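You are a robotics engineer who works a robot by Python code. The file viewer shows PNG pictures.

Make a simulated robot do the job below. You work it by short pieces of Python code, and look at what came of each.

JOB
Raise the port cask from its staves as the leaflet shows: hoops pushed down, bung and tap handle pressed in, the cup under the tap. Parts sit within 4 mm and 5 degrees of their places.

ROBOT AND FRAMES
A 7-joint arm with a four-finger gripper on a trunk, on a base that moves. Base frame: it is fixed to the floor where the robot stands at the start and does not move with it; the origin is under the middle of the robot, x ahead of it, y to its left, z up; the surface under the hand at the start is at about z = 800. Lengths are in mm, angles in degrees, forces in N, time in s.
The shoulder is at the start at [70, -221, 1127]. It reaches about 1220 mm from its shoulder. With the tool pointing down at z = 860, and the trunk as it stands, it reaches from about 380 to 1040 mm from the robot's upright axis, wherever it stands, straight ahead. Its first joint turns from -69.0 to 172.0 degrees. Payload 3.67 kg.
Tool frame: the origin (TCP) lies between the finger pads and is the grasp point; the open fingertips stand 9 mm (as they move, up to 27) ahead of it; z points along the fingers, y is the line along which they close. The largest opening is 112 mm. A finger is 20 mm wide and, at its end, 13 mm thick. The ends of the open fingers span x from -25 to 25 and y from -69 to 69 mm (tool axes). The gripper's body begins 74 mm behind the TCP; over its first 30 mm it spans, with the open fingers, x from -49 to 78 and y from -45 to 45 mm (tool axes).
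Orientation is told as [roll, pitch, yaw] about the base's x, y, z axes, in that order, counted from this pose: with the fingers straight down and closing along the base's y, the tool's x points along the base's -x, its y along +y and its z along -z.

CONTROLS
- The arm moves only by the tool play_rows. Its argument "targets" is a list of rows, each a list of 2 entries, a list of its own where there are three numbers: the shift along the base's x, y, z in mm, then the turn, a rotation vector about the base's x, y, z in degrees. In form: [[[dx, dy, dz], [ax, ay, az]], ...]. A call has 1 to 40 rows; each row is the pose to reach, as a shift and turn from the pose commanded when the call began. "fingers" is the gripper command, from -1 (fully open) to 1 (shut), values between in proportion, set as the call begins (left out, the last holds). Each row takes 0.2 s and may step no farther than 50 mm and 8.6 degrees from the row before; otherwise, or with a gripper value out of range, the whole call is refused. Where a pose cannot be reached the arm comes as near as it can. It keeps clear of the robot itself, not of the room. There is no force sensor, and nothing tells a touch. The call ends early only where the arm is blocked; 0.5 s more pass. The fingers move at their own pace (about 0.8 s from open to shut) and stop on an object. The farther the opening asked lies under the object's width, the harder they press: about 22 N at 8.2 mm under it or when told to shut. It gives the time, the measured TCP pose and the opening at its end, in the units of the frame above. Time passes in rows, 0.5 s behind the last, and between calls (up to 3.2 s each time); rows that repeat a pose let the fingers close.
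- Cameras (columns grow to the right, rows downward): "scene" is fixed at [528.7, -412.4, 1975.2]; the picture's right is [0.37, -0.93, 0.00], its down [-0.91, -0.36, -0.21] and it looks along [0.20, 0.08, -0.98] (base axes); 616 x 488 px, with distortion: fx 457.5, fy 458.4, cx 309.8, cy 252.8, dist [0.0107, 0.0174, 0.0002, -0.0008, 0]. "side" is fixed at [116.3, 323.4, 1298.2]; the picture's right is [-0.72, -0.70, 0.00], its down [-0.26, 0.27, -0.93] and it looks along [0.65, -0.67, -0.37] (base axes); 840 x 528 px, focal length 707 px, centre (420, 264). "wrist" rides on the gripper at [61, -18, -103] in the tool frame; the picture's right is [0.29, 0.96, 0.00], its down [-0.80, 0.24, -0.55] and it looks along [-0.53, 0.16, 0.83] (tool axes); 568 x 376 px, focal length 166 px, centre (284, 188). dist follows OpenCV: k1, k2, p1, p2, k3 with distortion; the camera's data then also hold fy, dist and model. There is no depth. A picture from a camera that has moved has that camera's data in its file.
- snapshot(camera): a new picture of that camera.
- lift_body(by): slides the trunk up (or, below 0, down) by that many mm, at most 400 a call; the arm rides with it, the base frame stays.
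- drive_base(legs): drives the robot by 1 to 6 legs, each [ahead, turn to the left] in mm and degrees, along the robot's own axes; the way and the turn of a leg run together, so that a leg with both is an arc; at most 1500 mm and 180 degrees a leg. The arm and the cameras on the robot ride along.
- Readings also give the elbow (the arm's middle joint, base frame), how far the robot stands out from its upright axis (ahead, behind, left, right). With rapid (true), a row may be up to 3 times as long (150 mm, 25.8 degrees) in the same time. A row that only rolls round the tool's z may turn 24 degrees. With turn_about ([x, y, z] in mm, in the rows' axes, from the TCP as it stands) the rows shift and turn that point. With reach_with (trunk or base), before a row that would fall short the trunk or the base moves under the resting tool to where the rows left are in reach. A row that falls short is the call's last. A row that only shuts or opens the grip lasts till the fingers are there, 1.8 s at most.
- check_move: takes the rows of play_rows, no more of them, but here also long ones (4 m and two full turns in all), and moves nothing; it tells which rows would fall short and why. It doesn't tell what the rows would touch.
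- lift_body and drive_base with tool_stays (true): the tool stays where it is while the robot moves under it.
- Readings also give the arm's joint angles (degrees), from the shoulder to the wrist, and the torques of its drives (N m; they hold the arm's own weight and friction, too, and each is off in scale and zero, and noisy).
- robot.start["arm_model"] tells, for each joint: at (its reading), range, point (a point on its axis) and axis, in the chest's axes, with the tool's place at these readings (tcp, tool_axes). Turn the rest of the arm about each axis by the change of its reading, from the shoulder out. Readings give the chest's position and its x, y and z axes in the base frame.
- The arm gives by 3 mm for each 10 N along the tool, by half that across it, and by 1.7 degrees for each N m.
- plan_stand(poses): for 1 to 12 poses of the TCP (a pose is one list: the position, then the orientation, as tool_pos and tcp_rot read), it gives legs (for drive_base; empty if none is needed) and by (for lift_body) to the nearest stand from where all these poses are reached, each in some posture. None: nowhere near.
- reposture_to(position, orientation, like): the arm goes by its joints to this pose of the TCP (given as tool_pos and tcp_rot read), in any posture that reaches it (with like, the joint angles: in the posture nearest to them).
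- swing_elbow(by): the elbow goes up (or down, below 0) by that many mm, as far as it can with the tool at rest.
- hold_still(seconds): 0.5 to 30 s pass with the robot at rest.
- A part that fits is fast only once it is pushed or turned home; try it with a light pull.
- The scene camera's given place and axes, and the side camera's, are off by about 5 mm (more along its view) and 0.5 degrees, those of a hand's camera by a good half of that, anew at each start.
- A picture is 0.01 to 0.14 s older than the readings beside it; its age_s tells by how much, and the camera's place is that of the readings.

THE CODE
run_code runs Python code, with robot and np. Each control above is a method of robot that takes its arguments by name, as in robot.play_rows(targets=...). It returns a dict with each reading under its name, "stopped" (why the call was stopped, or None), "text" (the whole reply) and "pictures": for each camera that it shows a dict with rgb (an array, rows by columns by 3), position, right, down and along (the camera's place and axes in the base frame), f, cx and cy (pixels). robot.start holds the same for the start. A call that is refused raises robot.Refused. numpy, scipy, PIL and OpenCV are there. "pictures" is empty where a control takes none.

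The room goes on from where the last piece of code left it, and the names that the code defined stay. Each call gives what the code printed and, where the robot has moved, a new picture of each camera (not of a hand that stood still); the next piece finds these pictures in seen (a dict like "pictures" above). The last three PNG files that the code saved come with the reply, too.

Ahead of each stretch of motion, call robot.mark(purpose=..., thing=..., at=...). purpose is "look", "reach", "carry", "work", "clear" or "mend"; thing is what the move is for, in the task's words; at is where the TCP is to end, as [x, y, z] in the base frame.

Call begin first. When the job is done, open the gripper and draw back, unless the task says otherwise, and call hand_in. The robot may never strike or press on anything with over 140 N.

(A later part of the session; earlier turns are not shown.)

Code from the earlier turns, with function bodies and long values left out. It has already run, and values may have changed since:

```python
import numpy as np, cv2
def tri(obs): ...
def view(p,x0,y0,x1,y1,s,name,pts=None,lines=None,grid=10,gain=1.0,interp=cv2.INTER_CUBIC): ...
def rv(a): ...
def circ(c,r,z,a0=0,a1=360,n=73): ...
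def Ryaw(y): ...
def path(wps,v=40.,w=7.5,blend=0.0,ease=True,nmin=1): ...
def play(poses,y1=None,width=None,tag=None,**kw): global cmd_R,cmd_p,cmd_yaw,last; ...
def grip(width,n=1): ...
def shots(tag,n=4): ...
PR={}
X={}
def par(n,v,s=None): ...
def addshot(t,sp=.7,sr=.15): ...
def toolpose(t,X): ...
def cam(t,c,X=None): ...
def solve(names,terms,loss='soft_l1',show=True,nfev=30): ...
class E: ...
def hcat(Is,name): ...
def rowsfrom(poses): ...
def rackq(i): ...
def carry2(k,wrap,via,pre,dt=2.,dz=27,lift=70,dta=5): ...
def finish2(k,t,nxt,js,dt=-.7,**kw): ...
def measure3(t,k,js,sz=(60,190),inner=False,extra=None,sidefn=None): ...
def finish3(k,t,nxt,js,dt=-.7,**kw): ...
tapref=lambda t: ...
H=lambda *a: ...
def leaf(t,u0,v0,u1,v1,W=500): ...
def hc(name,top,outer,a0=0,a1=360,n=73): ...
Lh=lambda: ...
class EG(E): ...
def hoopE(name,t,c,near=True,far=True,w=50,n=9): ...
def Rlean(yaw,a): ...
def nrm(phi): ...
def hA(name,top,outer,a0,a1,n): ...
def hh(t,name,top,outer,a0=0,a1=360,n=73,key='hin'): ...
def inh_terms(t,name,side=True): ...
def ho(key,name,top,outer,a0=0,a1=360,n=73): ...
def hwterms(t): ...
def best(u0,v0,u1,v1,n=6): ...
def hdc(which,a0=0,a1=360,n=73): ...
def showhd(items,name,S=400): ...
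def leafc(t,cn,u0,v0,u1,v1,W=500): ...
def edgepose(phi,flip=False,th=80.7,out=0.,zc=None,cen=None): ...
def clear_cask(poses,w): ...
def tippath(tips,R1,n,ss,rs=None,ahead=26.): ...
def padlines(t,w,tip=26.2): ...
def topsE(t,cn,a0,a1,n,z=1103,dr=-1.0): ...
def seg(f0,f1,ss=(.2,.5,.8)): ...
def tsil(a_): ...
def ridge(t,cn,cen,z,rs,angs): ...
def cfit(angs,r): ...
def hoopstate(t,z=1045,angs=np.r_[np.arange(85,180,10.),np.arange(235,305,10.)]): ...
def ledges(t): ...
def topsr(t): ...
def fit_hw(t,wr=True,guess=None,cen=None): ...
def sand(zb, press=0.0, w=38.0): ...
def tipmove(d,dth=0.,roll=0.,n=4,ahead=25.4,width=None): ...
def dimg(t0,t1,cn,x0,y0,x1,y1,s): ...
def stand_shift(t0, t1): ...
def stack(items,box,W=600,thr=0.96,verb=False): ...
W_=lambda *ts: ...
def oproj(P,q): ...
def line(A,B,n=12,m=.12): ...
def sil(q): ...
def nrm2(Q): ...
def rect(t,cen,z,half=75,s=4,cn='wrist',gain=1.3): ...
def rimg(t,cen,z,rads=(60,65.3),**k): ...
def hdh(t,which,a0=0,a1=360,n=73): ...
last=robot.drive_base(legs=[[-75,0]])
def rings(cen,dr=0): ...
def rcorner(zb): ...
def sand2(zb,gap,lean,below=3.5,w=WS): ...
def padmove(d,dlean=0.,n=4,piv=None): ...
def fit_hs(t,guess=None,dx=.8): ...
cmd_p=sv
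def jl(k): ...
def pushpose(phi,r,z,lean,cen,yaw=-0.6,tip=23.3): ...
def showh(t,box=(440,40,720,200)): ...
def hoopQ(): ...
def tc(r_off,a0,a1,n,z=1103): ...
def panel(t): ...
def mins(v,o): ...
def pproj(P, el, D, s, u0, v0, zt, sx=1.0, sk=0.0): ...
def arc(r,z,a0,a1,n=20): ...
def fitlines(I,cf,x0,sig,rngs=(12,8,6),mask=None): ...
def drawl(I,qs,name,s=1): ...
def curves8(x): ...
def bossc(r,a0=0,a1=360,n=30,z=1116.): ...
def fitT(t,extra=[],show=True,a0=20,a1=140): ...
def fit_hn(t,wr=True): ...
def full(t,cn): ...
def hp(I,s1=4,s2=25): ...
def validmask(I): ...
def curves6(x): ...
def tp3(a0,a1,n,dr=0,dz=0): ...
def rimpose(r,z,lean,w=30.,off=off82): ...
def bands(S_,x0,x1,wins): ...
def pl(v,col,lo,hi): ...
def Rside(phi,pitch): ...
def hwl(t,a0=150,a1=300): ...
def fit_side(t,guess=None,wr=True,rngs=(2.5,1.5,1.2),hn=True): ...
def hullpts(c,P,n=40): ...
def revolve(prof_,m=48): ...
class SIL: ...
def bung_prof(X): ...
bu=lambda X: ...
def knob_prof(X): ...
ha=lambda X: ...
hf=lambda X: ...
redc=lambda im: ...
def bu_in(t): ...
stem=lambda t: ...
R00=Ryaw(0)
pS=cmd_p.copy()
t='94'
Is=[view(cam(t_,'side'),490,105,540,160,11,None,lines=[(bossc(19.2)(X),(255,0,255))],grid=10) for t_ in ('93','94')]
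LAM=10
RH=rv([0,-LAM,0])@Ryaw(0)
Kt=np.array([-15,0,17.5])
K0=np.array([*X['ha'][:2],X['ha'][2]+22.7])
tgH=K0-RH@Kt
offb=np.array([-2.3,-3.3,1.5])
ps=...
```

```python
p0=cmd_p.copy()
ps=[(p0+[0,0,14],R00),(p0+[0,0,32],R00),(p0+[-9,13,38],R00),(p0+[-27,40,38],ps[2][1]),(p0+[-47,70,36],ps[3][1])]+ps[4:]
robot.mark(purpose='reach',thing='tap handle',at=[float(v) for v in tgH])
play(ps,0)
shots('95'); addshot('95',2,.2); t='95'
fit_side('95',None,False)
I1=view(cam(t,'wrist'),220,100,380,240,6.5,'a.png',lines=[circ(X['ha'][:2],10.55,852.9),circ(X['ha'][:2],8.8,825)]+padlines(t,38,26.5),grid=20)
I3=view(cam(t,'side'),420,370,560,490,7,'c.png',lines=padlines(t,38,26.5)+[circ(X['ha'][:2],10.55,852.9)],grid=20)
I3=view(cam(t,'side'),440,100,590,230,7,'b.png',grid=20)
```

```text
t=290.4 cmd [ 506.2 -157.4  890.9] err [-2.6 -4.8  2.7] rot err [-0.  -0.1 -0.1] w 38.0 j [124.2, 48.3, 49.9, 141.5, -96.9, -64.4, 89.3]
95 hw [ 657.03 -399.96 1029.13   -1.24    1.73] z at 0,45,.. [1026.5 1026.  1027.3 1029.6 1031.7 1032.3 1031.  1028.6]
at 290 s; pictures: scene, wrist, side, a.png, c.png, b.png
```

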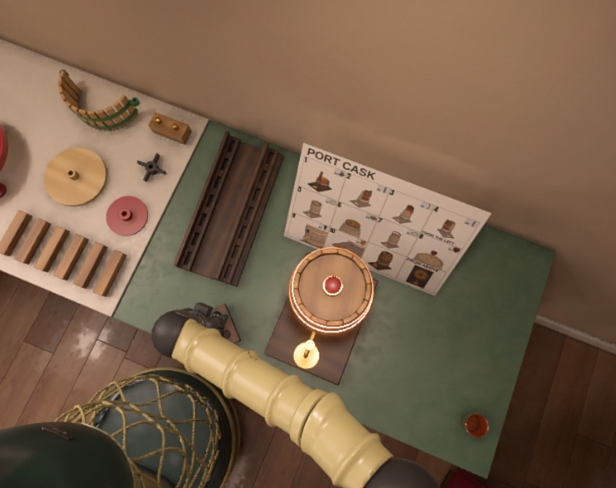

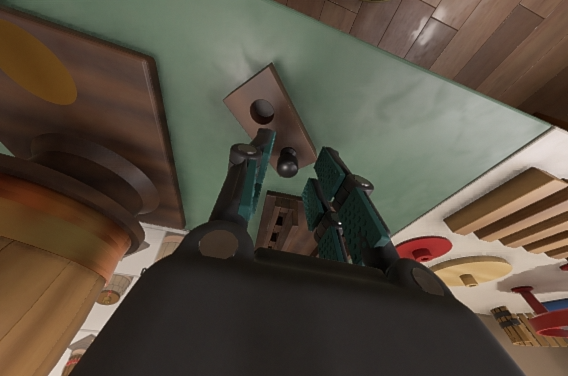

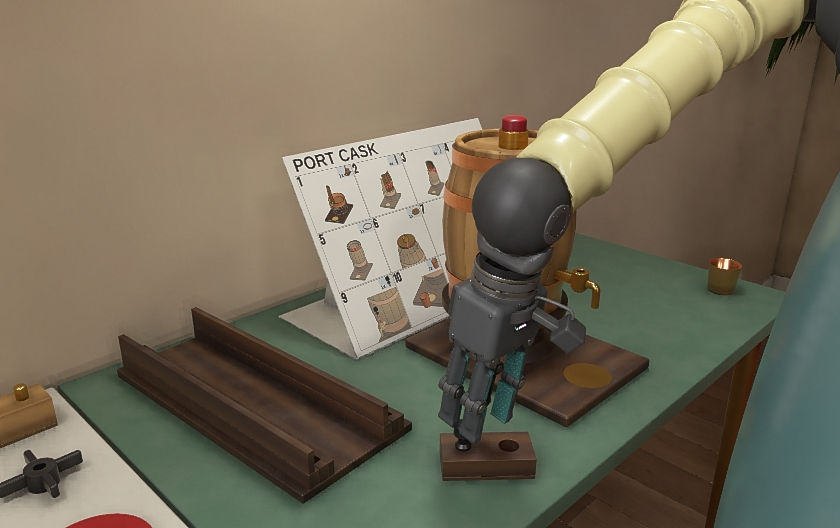

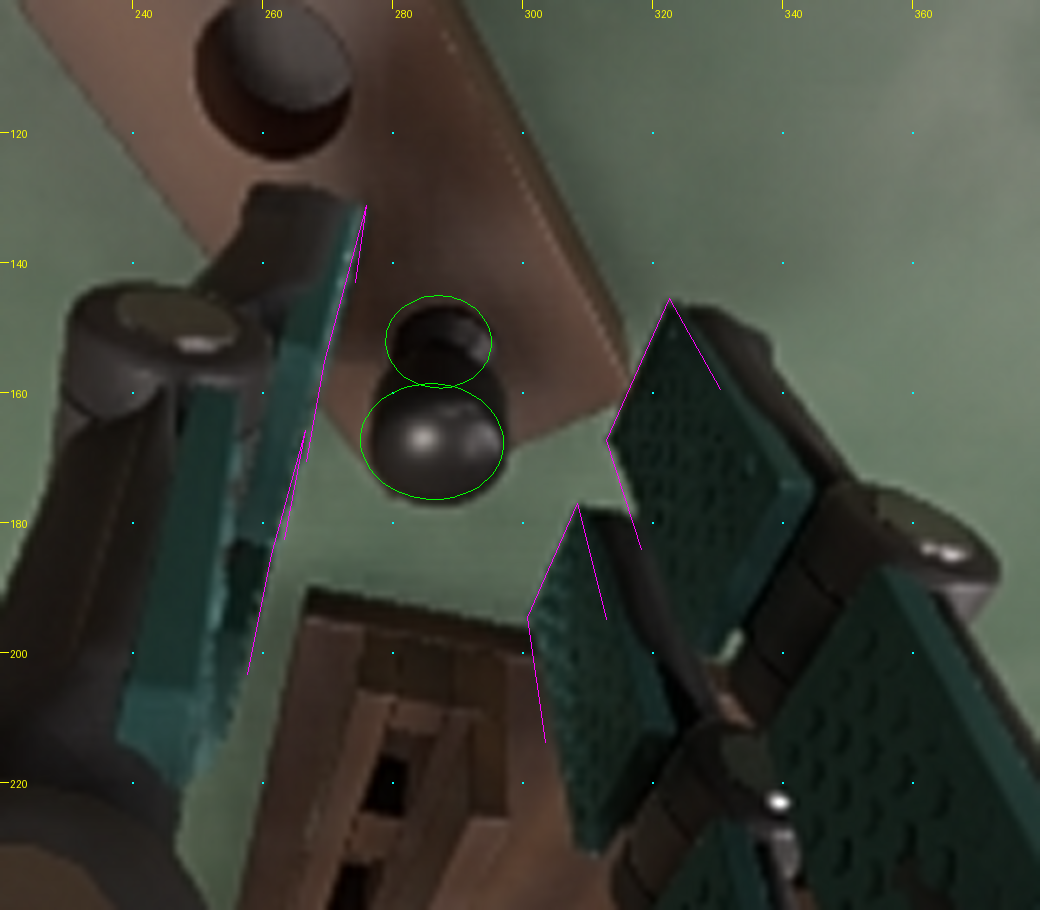

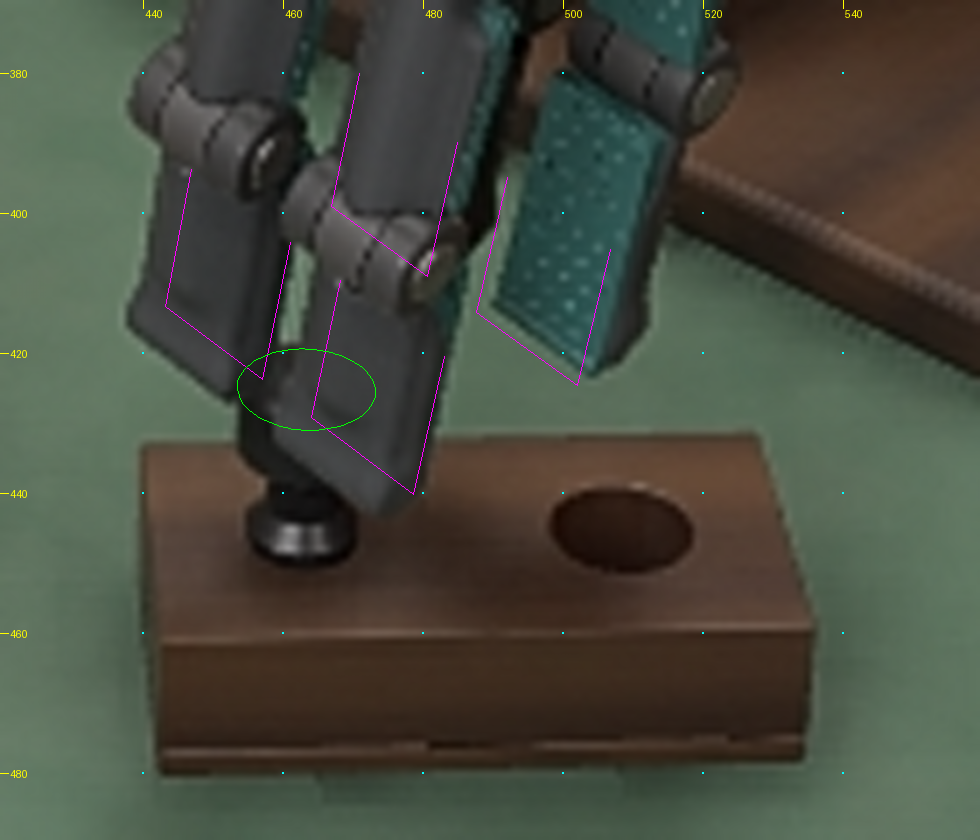

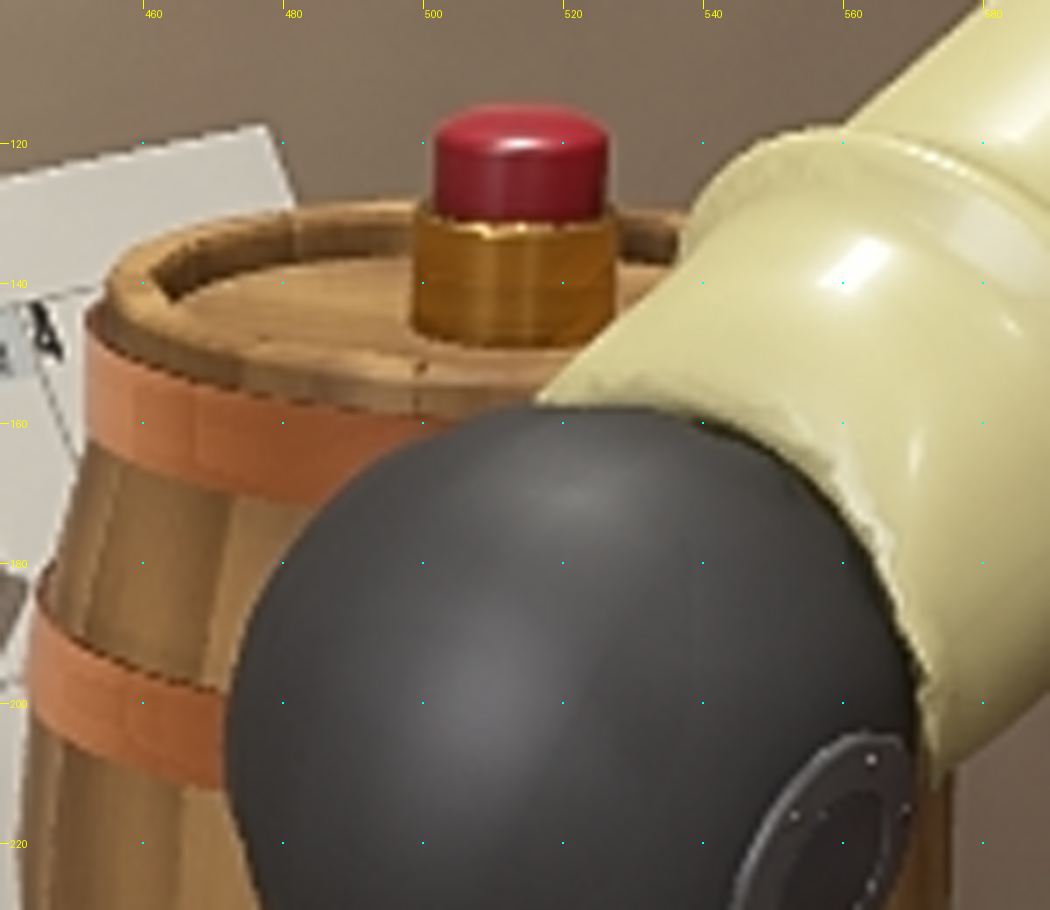

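```python
t='95'
par('T95',[0]*6,[1.5,1.5,.8,.12,.12,.15]); PR['ha']=(X['ha'].copy(),np.array([.6,.6,.2,.2,.5,.5,.5,.2]))
tb=[SIL(t,'wrist',ha,.5,keep=lambda q:(q[:,1]>159)),SIL(t,'wrist',hf,.5,keep=lambda q:(q[:,1]<153)),SIL('94','side',ha,keep=lambda q:q[:,1]<436),SIL('94','side',hf,keep=lambda q:q[:,1]>443.5),SIL('94','scene',ha,.6,keep=lambda q:q[:,0]<218)]
for rng in (2.5,1.5,1.2):
    for t_ in tb: t_.find(rng)
    solve(['ha','T95'],tb,show=(rng==1.2))
tp,tR=toolpose(t,X); off95=tp-cmd_p; print(tp,off95)
I1=view(cam(t,'wrist'),260,130,320,190,9,None,lines=[tb[0].line(),tb[1].line()],grid=20)
I3=view(cam(t,'side'),430,380,520,460,6.7,None,lines=padlines(t,38,26.5),grid=20)
hcat([I1,I3],'a.png')
I1=view(cam('95','side'),550,260,610,315,10,None,grid=10); I2=view(cam('95','scene'),292,330,326,372,13,None,grid=10); hcat([I1,I2],'b.png')
I1=view(cam('83','wrist'),322,8,368,68,9,None,grid=10);I2=view(cam('94','wrist'),290,0,335,55,9,None,grid=10);I3=view(cam('80','wrist'),340,25,380,75,10,None,grid=10); hcat([I1,I2,I3],'c.png')
```

```text
rms 0.42657273173971016 134
ha [ 522.13 -161.26  825.2    10.57   17.43   27.52    4.64    8.65] +- [0.17 0.2  0.17 0.08 0.39 0.26 0.39 0.11]
T95 [-0.57 -1.69  0.03  0.    0.01 -0.01] +- [0.45 0.29 0.61 0.12 0.12 0.15]
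[ 503.98 -162.26  893.08] [-2.19 -4.91  2.16]
at 290 s; pictures: a.png, b.png, c.png
```

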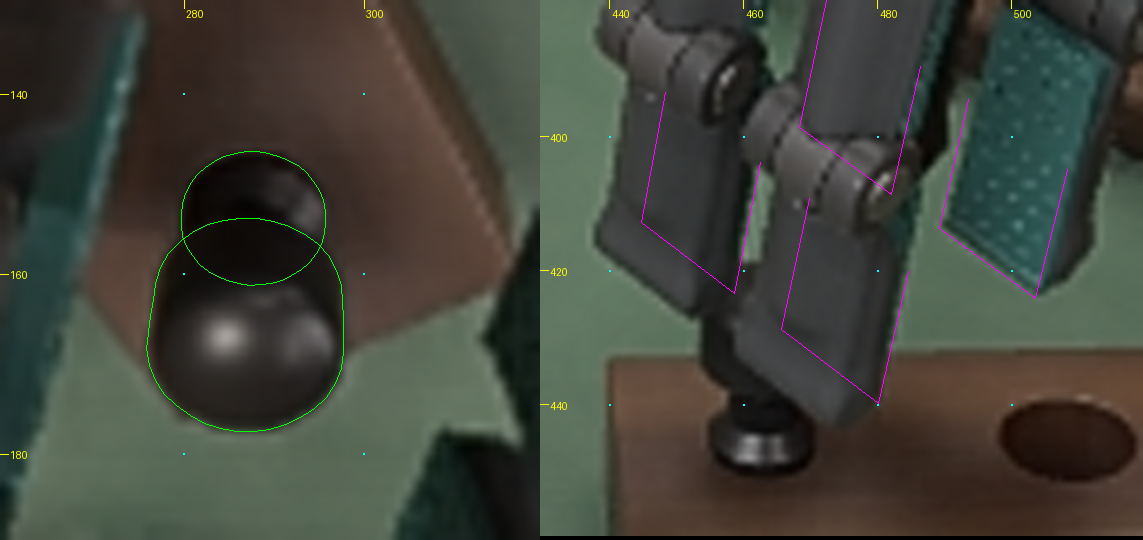

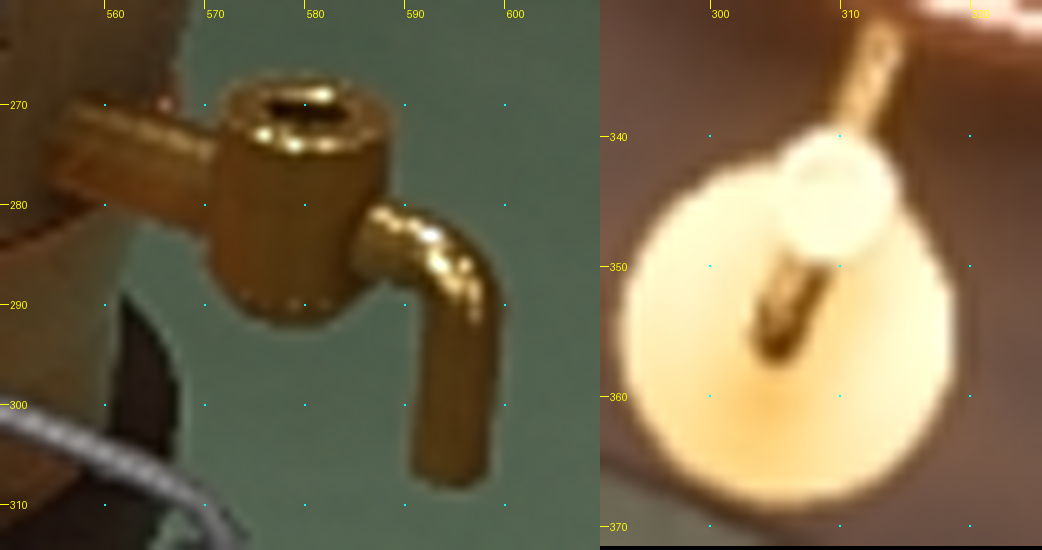

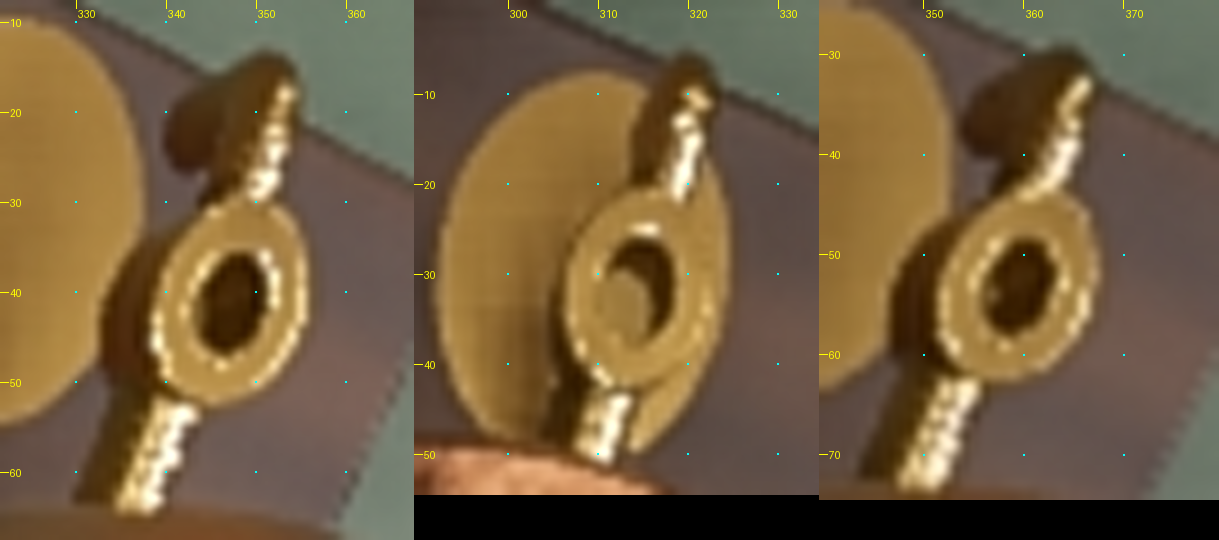

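```python
pt,e=tri([(cam('95','side'),580.2,270.7),(cam('95','scene'),309.7,344.4),(cam('80','wrist'),359.6,53.3)]); print(pt,e)
pt2,e=tri([(cam('95','side'),580.2,270.7),(cam('95','scene'),309.7,344.4)]); print(pt2,e)
K0=np.array([*X['ha'][:2],X['ha'][2]+22.5]); tgH=K0-RH@Kt
print(tgH-tp)
ps,y1=path([(tgH-off95+[0,0,15],(0,RH)),(tgH-off95,(0,RH))],v=11)
play(ps,y1,width=32)
grip(0)
shots('96'); addshot('96',1.5,.2); t='96'
I1=view(cam(t,'wrist'),240,120,350,230,8,'a.png',lines=[circ(X['ha'][:2],10.55,852.7),circ(X['ha'][:2],8.7,825.2)]+padlines(t,last['width'],25.8),grid=20,gain=1.5)
I3=view(cam(t,'side'),420,390,540,490,8,'c.png',lines=padlines(t,last['width'],25.8),grid=20)
```

```text
[ 539.8  -399.15  956.24] [array([-0.1, -0.3]), array([-0.5,  0.1]), array([-0.7,  0.1])]
[ 540.27 -400.06  955.41] [array([-0.1, -0. ]), array([0. , 0.1])]
[  0.33   1.   -30.75]
t=291.5 cmd [ 506.5 -156.4  860.2] err [-1.5 -3.2  2.5] rot err [ 0.1  -0.1  -0.18] w 32.1 j [121.3, 47.0, 48.0, 140.9, -101.4, -62.6, 91.6]
t=292.1 cmd [ 506.5 -156.4  860.2] err [-1.7 -2.7  2.2] rot err [ 0.1  -0.1  -0.18] w 21.9 j [121.3, 46.9, 48.1, 141.0, -101.4, -62.5, 91.7]
at 292 s; pictures: scene, wrist, side, a.png, c.png
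```

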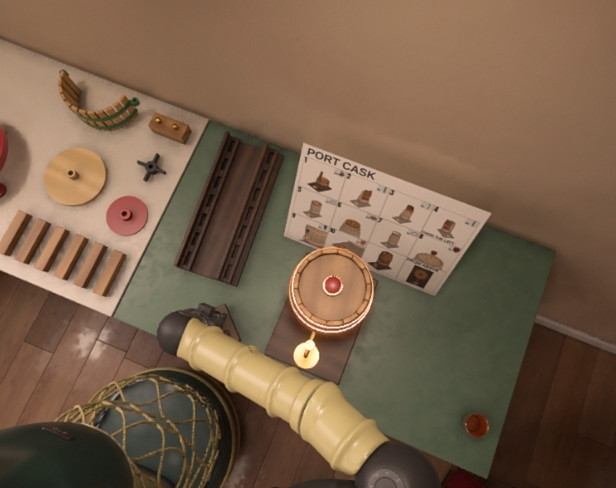

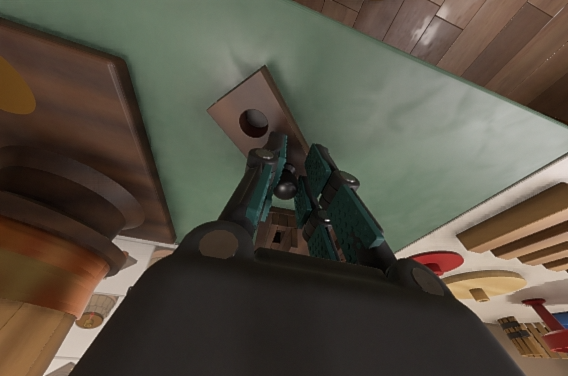

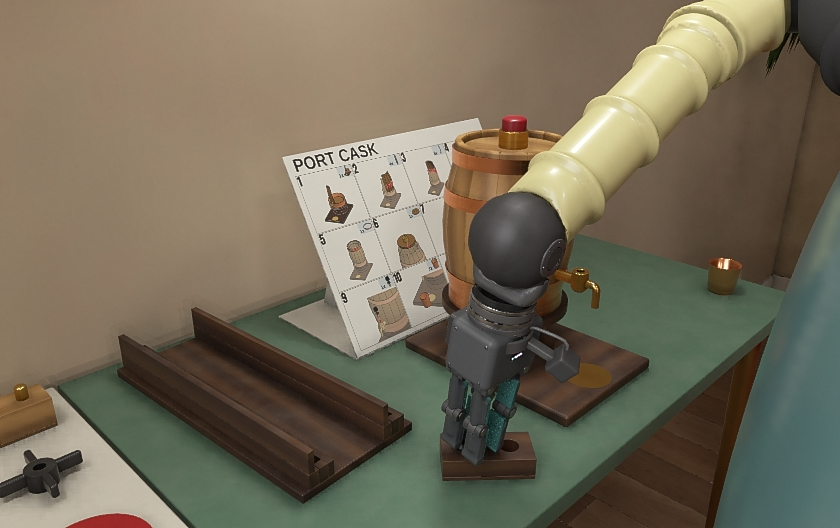

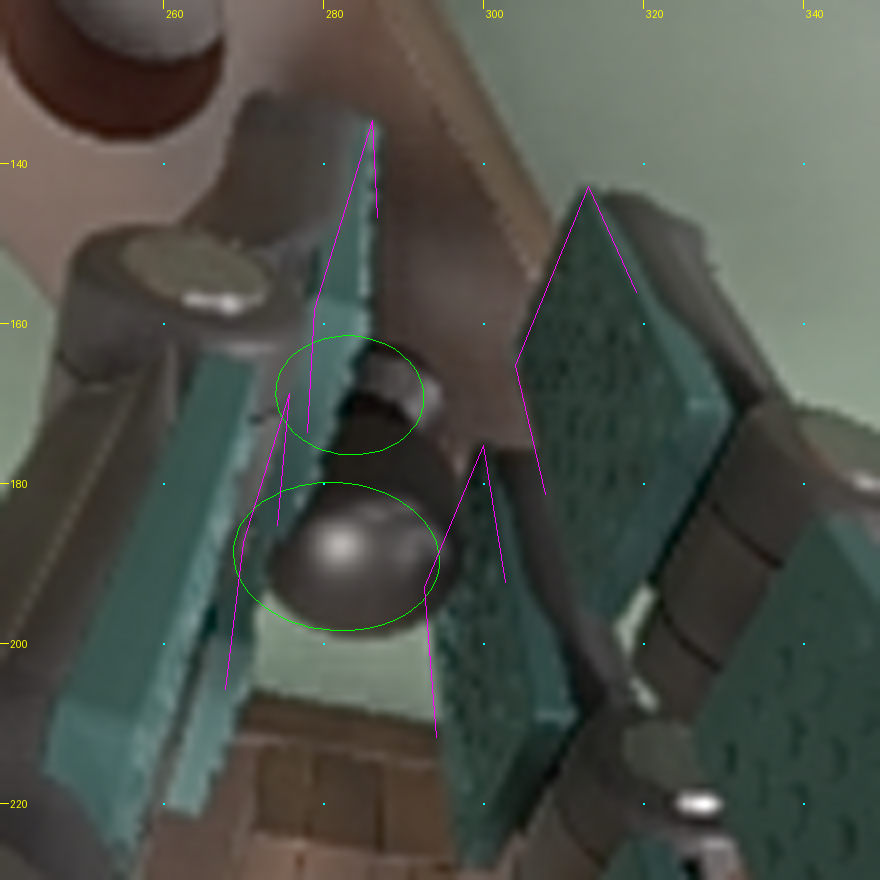

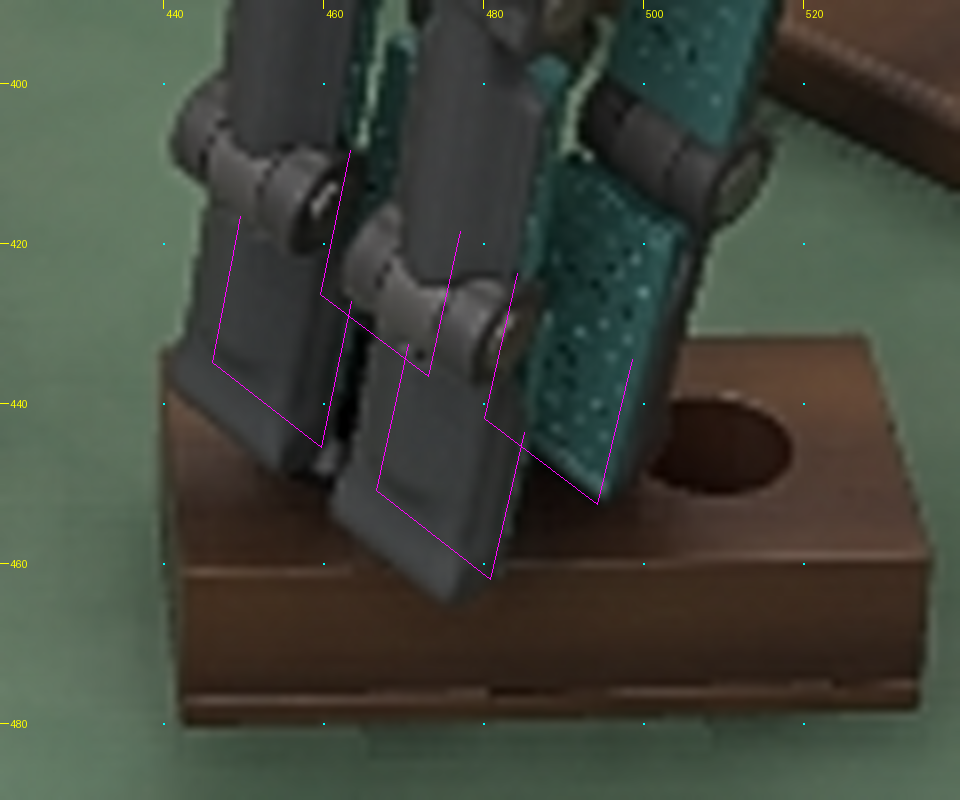

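```python
TAP=np.array([539.9,-399.6,955.9])
seatT=TAP+[0,0,22.5]-RH@Kt; print(seatT)
robot.mark(purpose='carry',thing='tap handle',at=[float(v) for v in seatT])
p0=cmd_p.copy(); offt=np.array([-2.,-3.3,2.])
pre=[(p0+[0.5,-0.5,5],RH),(p0+[1.2,-0.5,14],RH),(p0+[1.5,-0.5,28],RH)]
cp_=cmd_p.copy(); cmd_p=pre[-1][0].copy()
ps,y1=path([(p0+[1,-3,75],(0,RH)),([508,-270,1025],(0,RH)),(seatT+[-6,15,46]-offt,(0,RH)),(seatT+[0,0,29]-offt,(0,RH))],v=34,blend=0.8)
cmd_p=cp_
ps=pre+ps
print(clear_cask(ps,22)); print(np.array([p for p,R in ps]).round(0)[-6:])
r=robot.check_move(targets=rowsfrom(ps))['text']; print(r)
if 'every row' in r:
    play(ps,0)
    shots('97'); addshot('97',2,.2); t='97'
    I1=view(cam(t,'wrist'),240,100,350,220,8,'a.png',lines=[circ(TAP[:2],10.5,TAP[2]),circ(TAP[:2],5.2,TAP[2])],grid=20,gain=1.3)
    I3=view(cam(t,'side'),545,190,645,315,8,'c.png',lines=padlines(t,last['width'],25.8),grid=10)
```

```text
[ 522.09 -399.6   993.03]
[144. 142. 141. 139. 136. 121. 105.  91.  77.  60.  44.  31.  23.  18.  15.]
[[ 509. -279. 1025.]
 [ 512. -309. 1029.]
 [ 514. -339. 1032.]
 [ 517. -369. 1035.]
 [ 521. -388. 1028.]
 [ 524. -396. 1020.]]
every row is in reach
t=295.6 cmd [ 524.1 -396.3 1020. ] err [-3.6 -3.   1.6] rot err [ 0.1  -0.1  -0.18] w 21.9 j [146.2, 82.8, 47.1, 133.4, -84.2, -88.5, 48.7]
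at 296 s; pictures: scene, wrist, side, a.png, c.png
```

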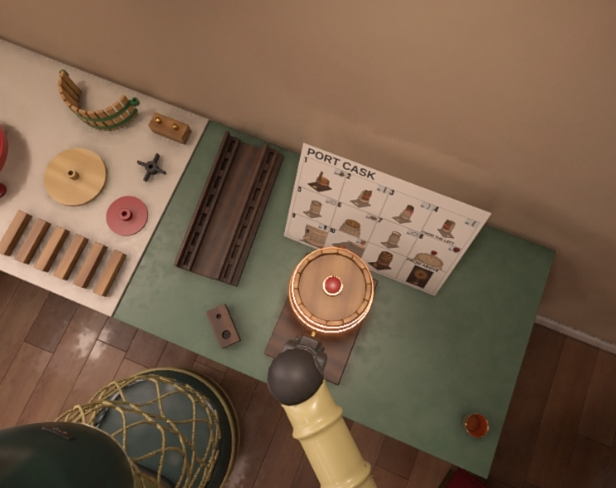

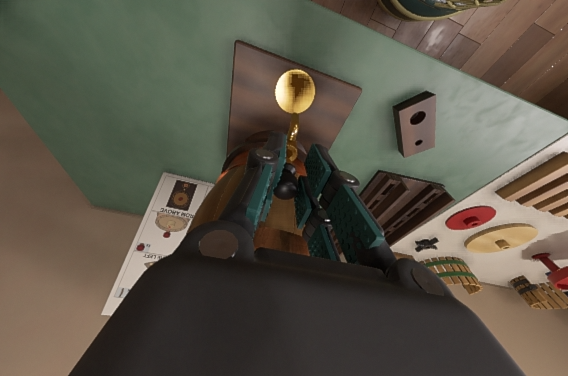

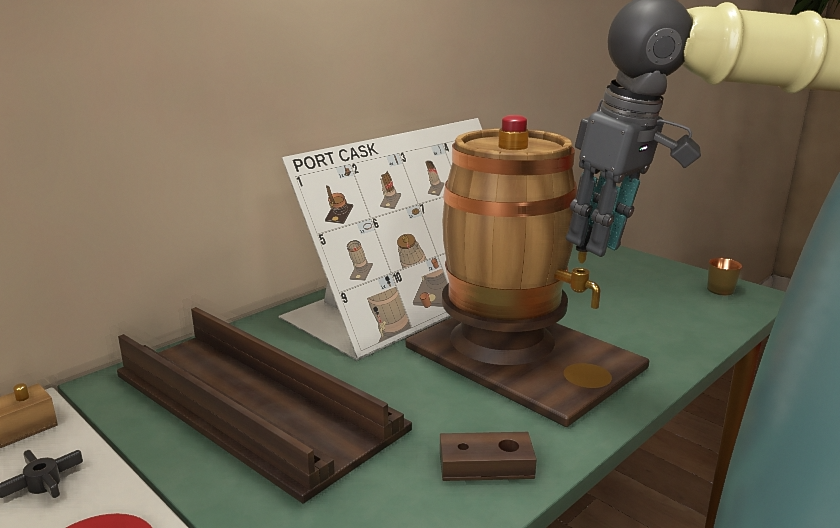

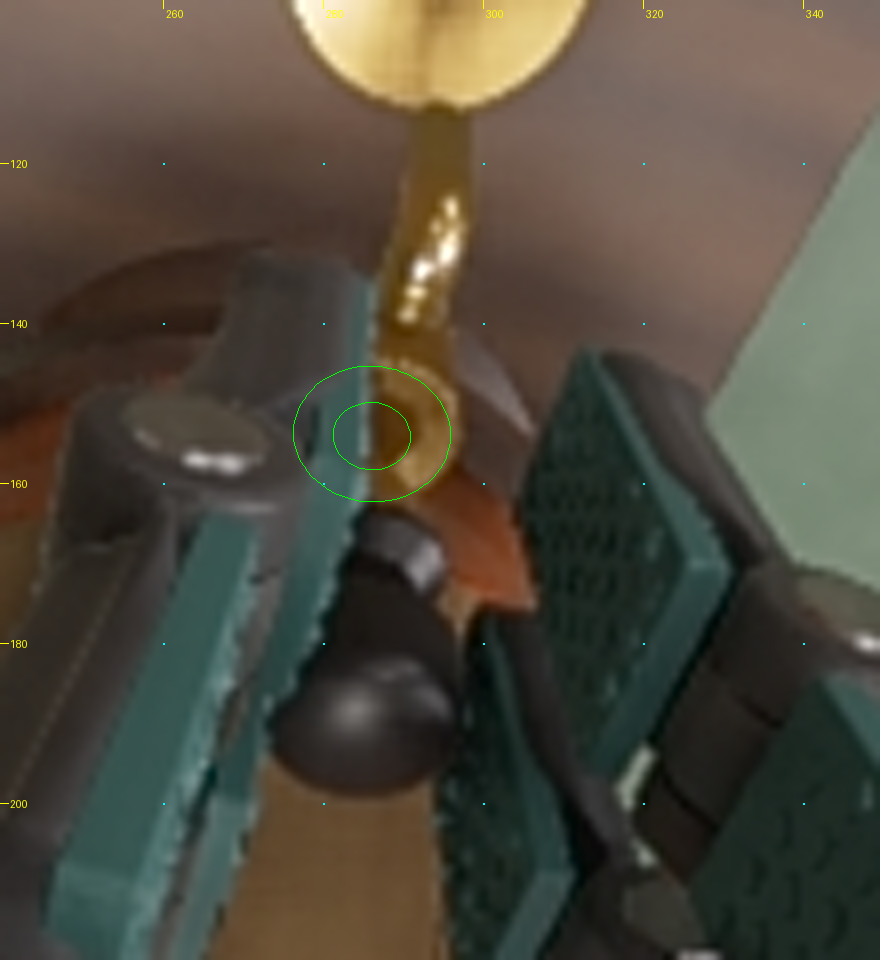

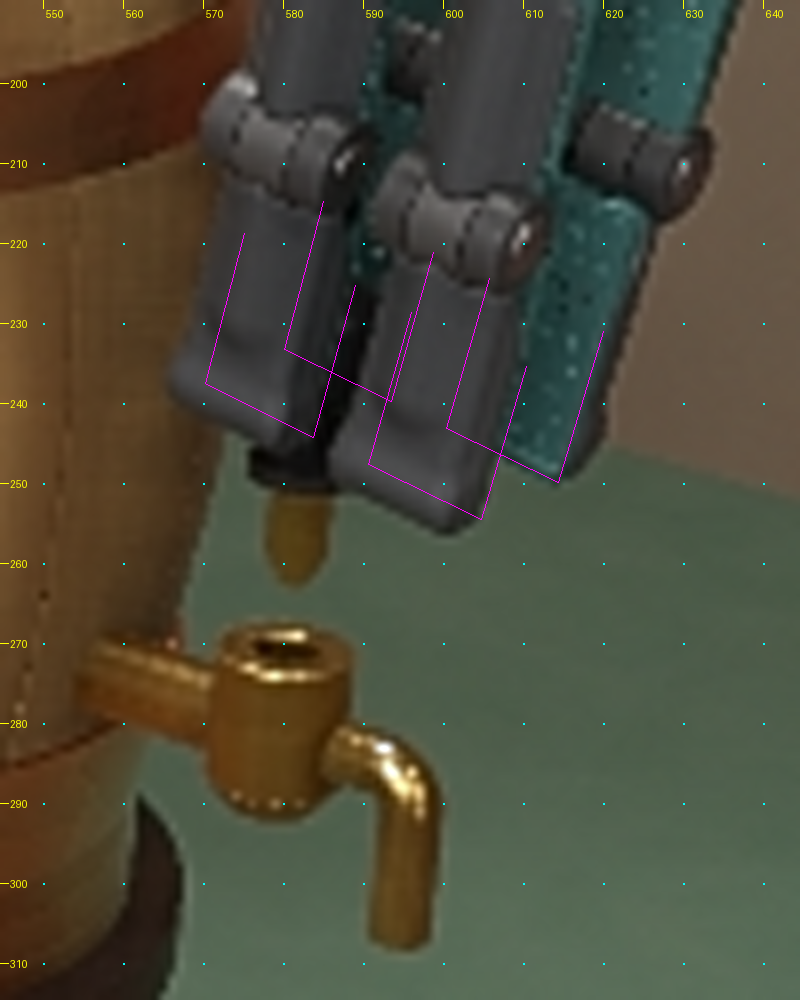

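```python
t='97'
par('T97',[0]*6,[1.5,1.5,1.,.12,.12,.15])
par('tapx',[*TAP,10.5,5.2,21.5],[.6,.6,.5,.6,.6,2])
par('hain',[0,0,0,0,0],[1.5,.5,1.2,3,3])
par('stemp',[4.7,11,17],[.5,2,2])
def ha_in(t,prof_):
    def f(X):
        tp,tR=toolpose(t,X); d=X['hain']; P=revolve(prof_(X))-[0,0,22.5]
        P=P@rv([d[3],d[4],0]).T+d[:3]       # world-like axes at grasp
        return (P@RH+Kt)@tR.T+tp
    return f
fl_prof=lambda X:[(X['ha'][7],0),(X['ha'][7],2.)]
st_prof=lambda X:[(X['stemp'][0],0),(X['stemp'][0],-X['stemp'][1]),(X['stemp'][0]*.72,-(X['stemp'][1]+X['stemp'][2])/2-.6),(1.2,-X['stemp'][2])]
tapb=lambda X: revolve([(X['tapx'][3]-.4,0),(X['tapx'][3],-.5),(X['tapx'][3],-X['tapx'][5]+.5),(X['tapx'][3]-.4,-X['tapx'][5])])+X['tapx'][:3]
terms=[SIL(t,'wrist',ha_in(t,knob_prof),.4,keep=lambda q:(q[:,1]>191)|((q[:,0]>290)&(q[:,1]<181)),n=60),
       SIL(t,'wrist',ha_in(t,fl_prof),.4,keep=lambda q:(q[:,1]<171)&(q[:,0]>286.5)),
       SIL(t,'side',ha_in(t,st_prof),.3,keep=lambda q:q[:,1]>252.5),
       SIL(t,'side',ha_in(t,fl_prof),.4,keep=lambda q:(q[:,0]<578)&(q[:,1]>246)),
       SIL(t,'side',tapb,.3,keep=lambda q:(q[:,1]<271)|((q[:,0]>585)&(q[:,1]<278))|((q[:,1]>285)&(q[:,0]<584)),n=60),
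       SIL('95','scene',tapb,.6,keep=lambda q:(q[:,1]<343)&((q[:,0]>312.5)|(q[:,0]<309))),
       E(t,'wrist',lambda X:circ(X['tapx'][:2],X['tapx'][3],X['tapx'][2],15,150,14),.4,6),
       E(t,'wrist',lambda X:circ(X['tapx'][:2],X['tapx'][4],X['tapx'][2],30,150,10),.4,6),
       E(t,'wrist',lambda X:circ([513.9+X['tapx'][0]-539.5,-399.1+X['tapx'][1]+399.4],31.1,815.8,20,340,30),1.0,10)]
for rng in (2,1.5,1.2):
    for t_ in terms: t_.find(rng)
    solve(['T97','tapx','hain','stemp'],terms,show=(rng==1.2))
tp,tR=toolpose(t,X); print('true-cmd',tp-cmd_p)
axf=ha_in(t,lambda X:[(0,0),(0,-15)])(X)[[0,-1]]; print('flange centre',axf[0],'stem end',axf[1],'tap',X['tapx'][:3])
I1=view(cam(t,'wrist'),260,135,320,210,12,None,lines=[terms[0].line(),terms[1].line(),circ(X['tapx'][:2],X['tapx'][3],X['tapx'][2]),circ(X['tapx'][:2],X['tapx'][4],X['tapx'][2])],grid=20,gain=1.3)
I3=view(cam(t,'side'),565,238,600,298,15,None,lines=[terms[2].line(),terms[3].line(),terms[4].line(),circ(X['tapx'][:2],X['tapx'][4],X['tapx'][2])],grid=10)
hcat([I1,I3],'a.png')
```

```text
rms 0.6349694092268725 189
T97 [ 0.8  -0.79  0.47  0.08  0.11 -0.03] +- [0.39 0.41 0.48 0.1  0.1  0.15]
tapx [ 539.62 -399.51  955.62   10.66    5.26   24.4 ] +- [0.22 0.33 0.2  0.11 0.2  0.23]
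hain [-1.38 -0.12  0.36 -1.17 -1.52] +- [0.42 0.18 0.41 0.57 0.52]
stemp [ 4.86 12.35 18.33] +- [0.11 0.65 0.36]
true-cmd [-1.26 -3.28  1.61]
flange centre [ 539.82 -400.11  984.86] stem end [ 540.2  -400.38  969.86] tap [ 539.62 -399.51  955.62]
at 296 s; pictures: a.png
```

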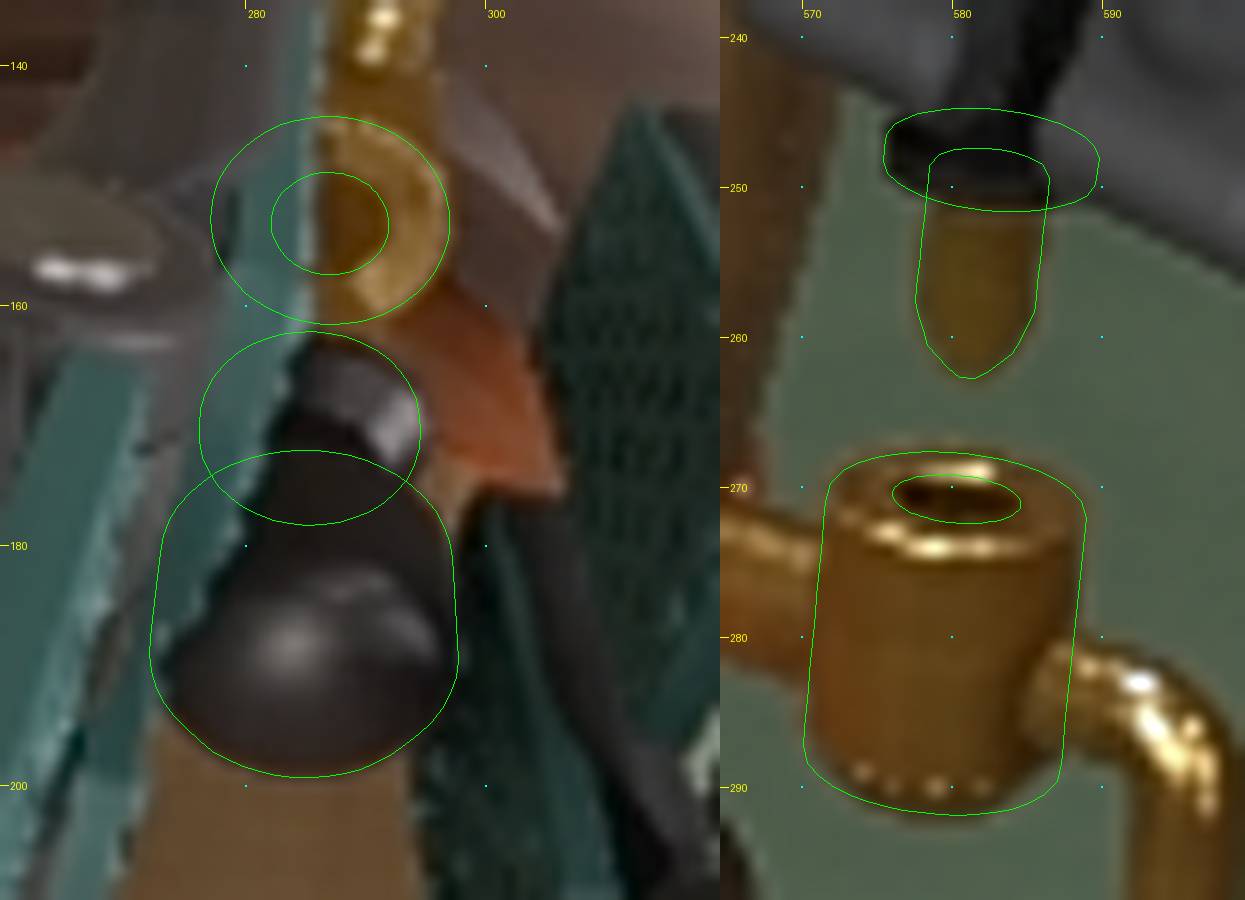

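```python
robot.mark(purpose='work',thing='tap handle',at=[float(v) for v in tp+[0,0,-29]])
p0=cmd_p+[-1.0,0.6,0]
play([(p0+[0,0,-dz],RH) for dz in (5,11,16,21,25,27.3)],0)
print(last['joint torques'])
shots('98'); addshot('98',2,.2); t='98'
X['T98']=X['T97'].copy()
I3=view(cam(t,'side'),560,245,605,298,15,None,lines=[terms[4].line()],grid=10)
I1=view(cam(t,'wrist'),260,135,320,210,10.5,None,grid=20,gain=1.3)
hcat([I1,I3],'a.png')
```

```text
t=297.1 cmd [ 523.1 -395.7  992.7] err [-3.2 -2.6  2.5] rot err [-0.  -0.1 -0.2] w 21.9 j [144.5, 83.4, 45.3, 134.3, -87.1, -86.4, 49.1]
[20.43, -17.38, 15.1, -3.71, 0.23, 0.43, -0.21]
at 297 s; pictures: scene, wrist, side, a.png
```

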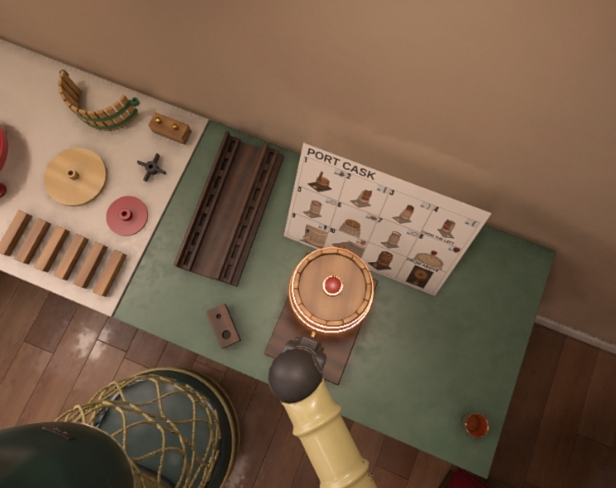

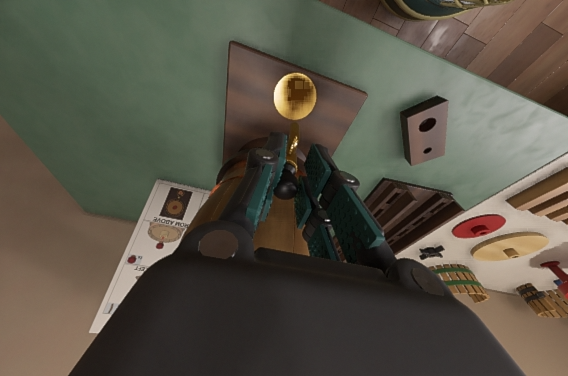

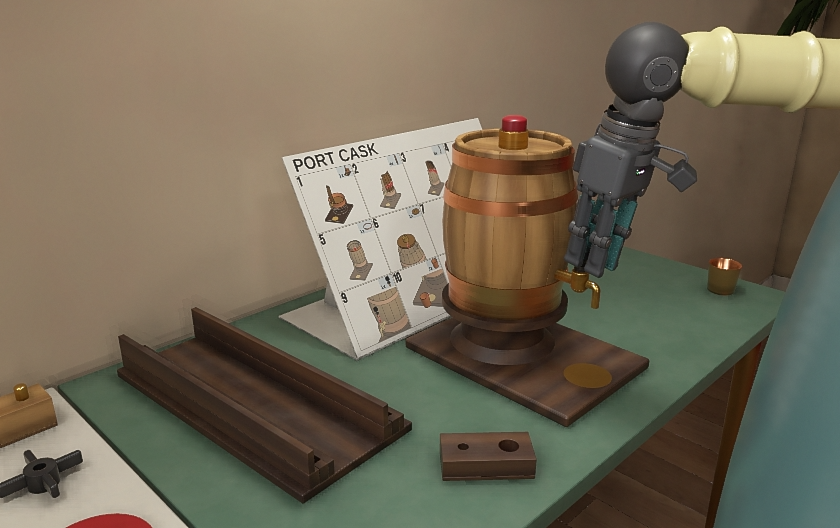

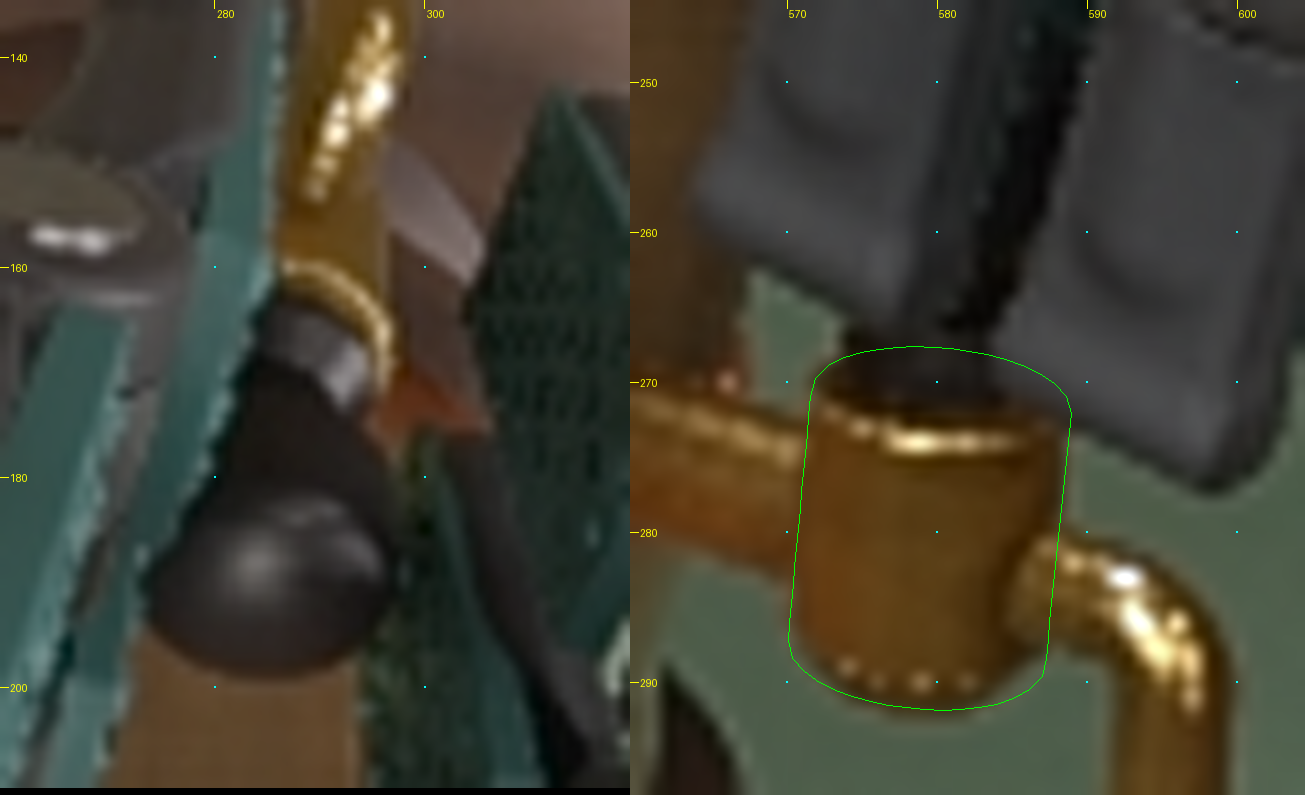

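```python
pS=cmd_p+[0,0,-2]
play([(pS+[0,0,-dz],RH) for dz in (1,4.5,7.5,7.5)],0)
print(last['joint torques'])
shots('99'); addshot('99',2,.2)
play([(pS+[0,0,dz],RH) for dz in (-3,0.3,2.5)],0)
print(last['joint torques'])
shots('100'); addshot('100',2,.2)
hcat([view(cam(t_,'side'),562,245,602,298,10,None,lines=[terms[4].line()],grid=10) for t_ in ('98','99','100')],'a.png')
hcat([view(cam(t_,'wrist'),265,145,310,205,9,None,grid=20,gain=1.3) for t_ in ('98','99','100')],'b.png')
hcat([dimg('98','100','side',400,100,700,430,3)],'c.png')
```

```text
t=298.0 cmd [ 523.1 -395.7  983.2] err [-1.  -3.5 10.4] rot err [-0.  -0.8 -0.2] w 21.9 j [144.4, 83.7, 45.1, 134.5, -88.0, -86.0, 49.2]
[13.77, -16.59, 9.29, -1.79, 1.18, 0.04, -0.21]
t=298.8 cmd [ 523.1 -395.7  993.2] err [-0.7 -3.6  0.6] rot err [ 0.1  -0.   -0.08] w 21.9 j [144.6, 83.4, 45.1, 134.2, -87.1, -86.4, 49.0]
[23.43, -19.01, 19.1, -3.94, -0.49, 0.55, -0.14]
at 299 s; pictures: scene, wrist, side, a.png, b.png, c.png
```

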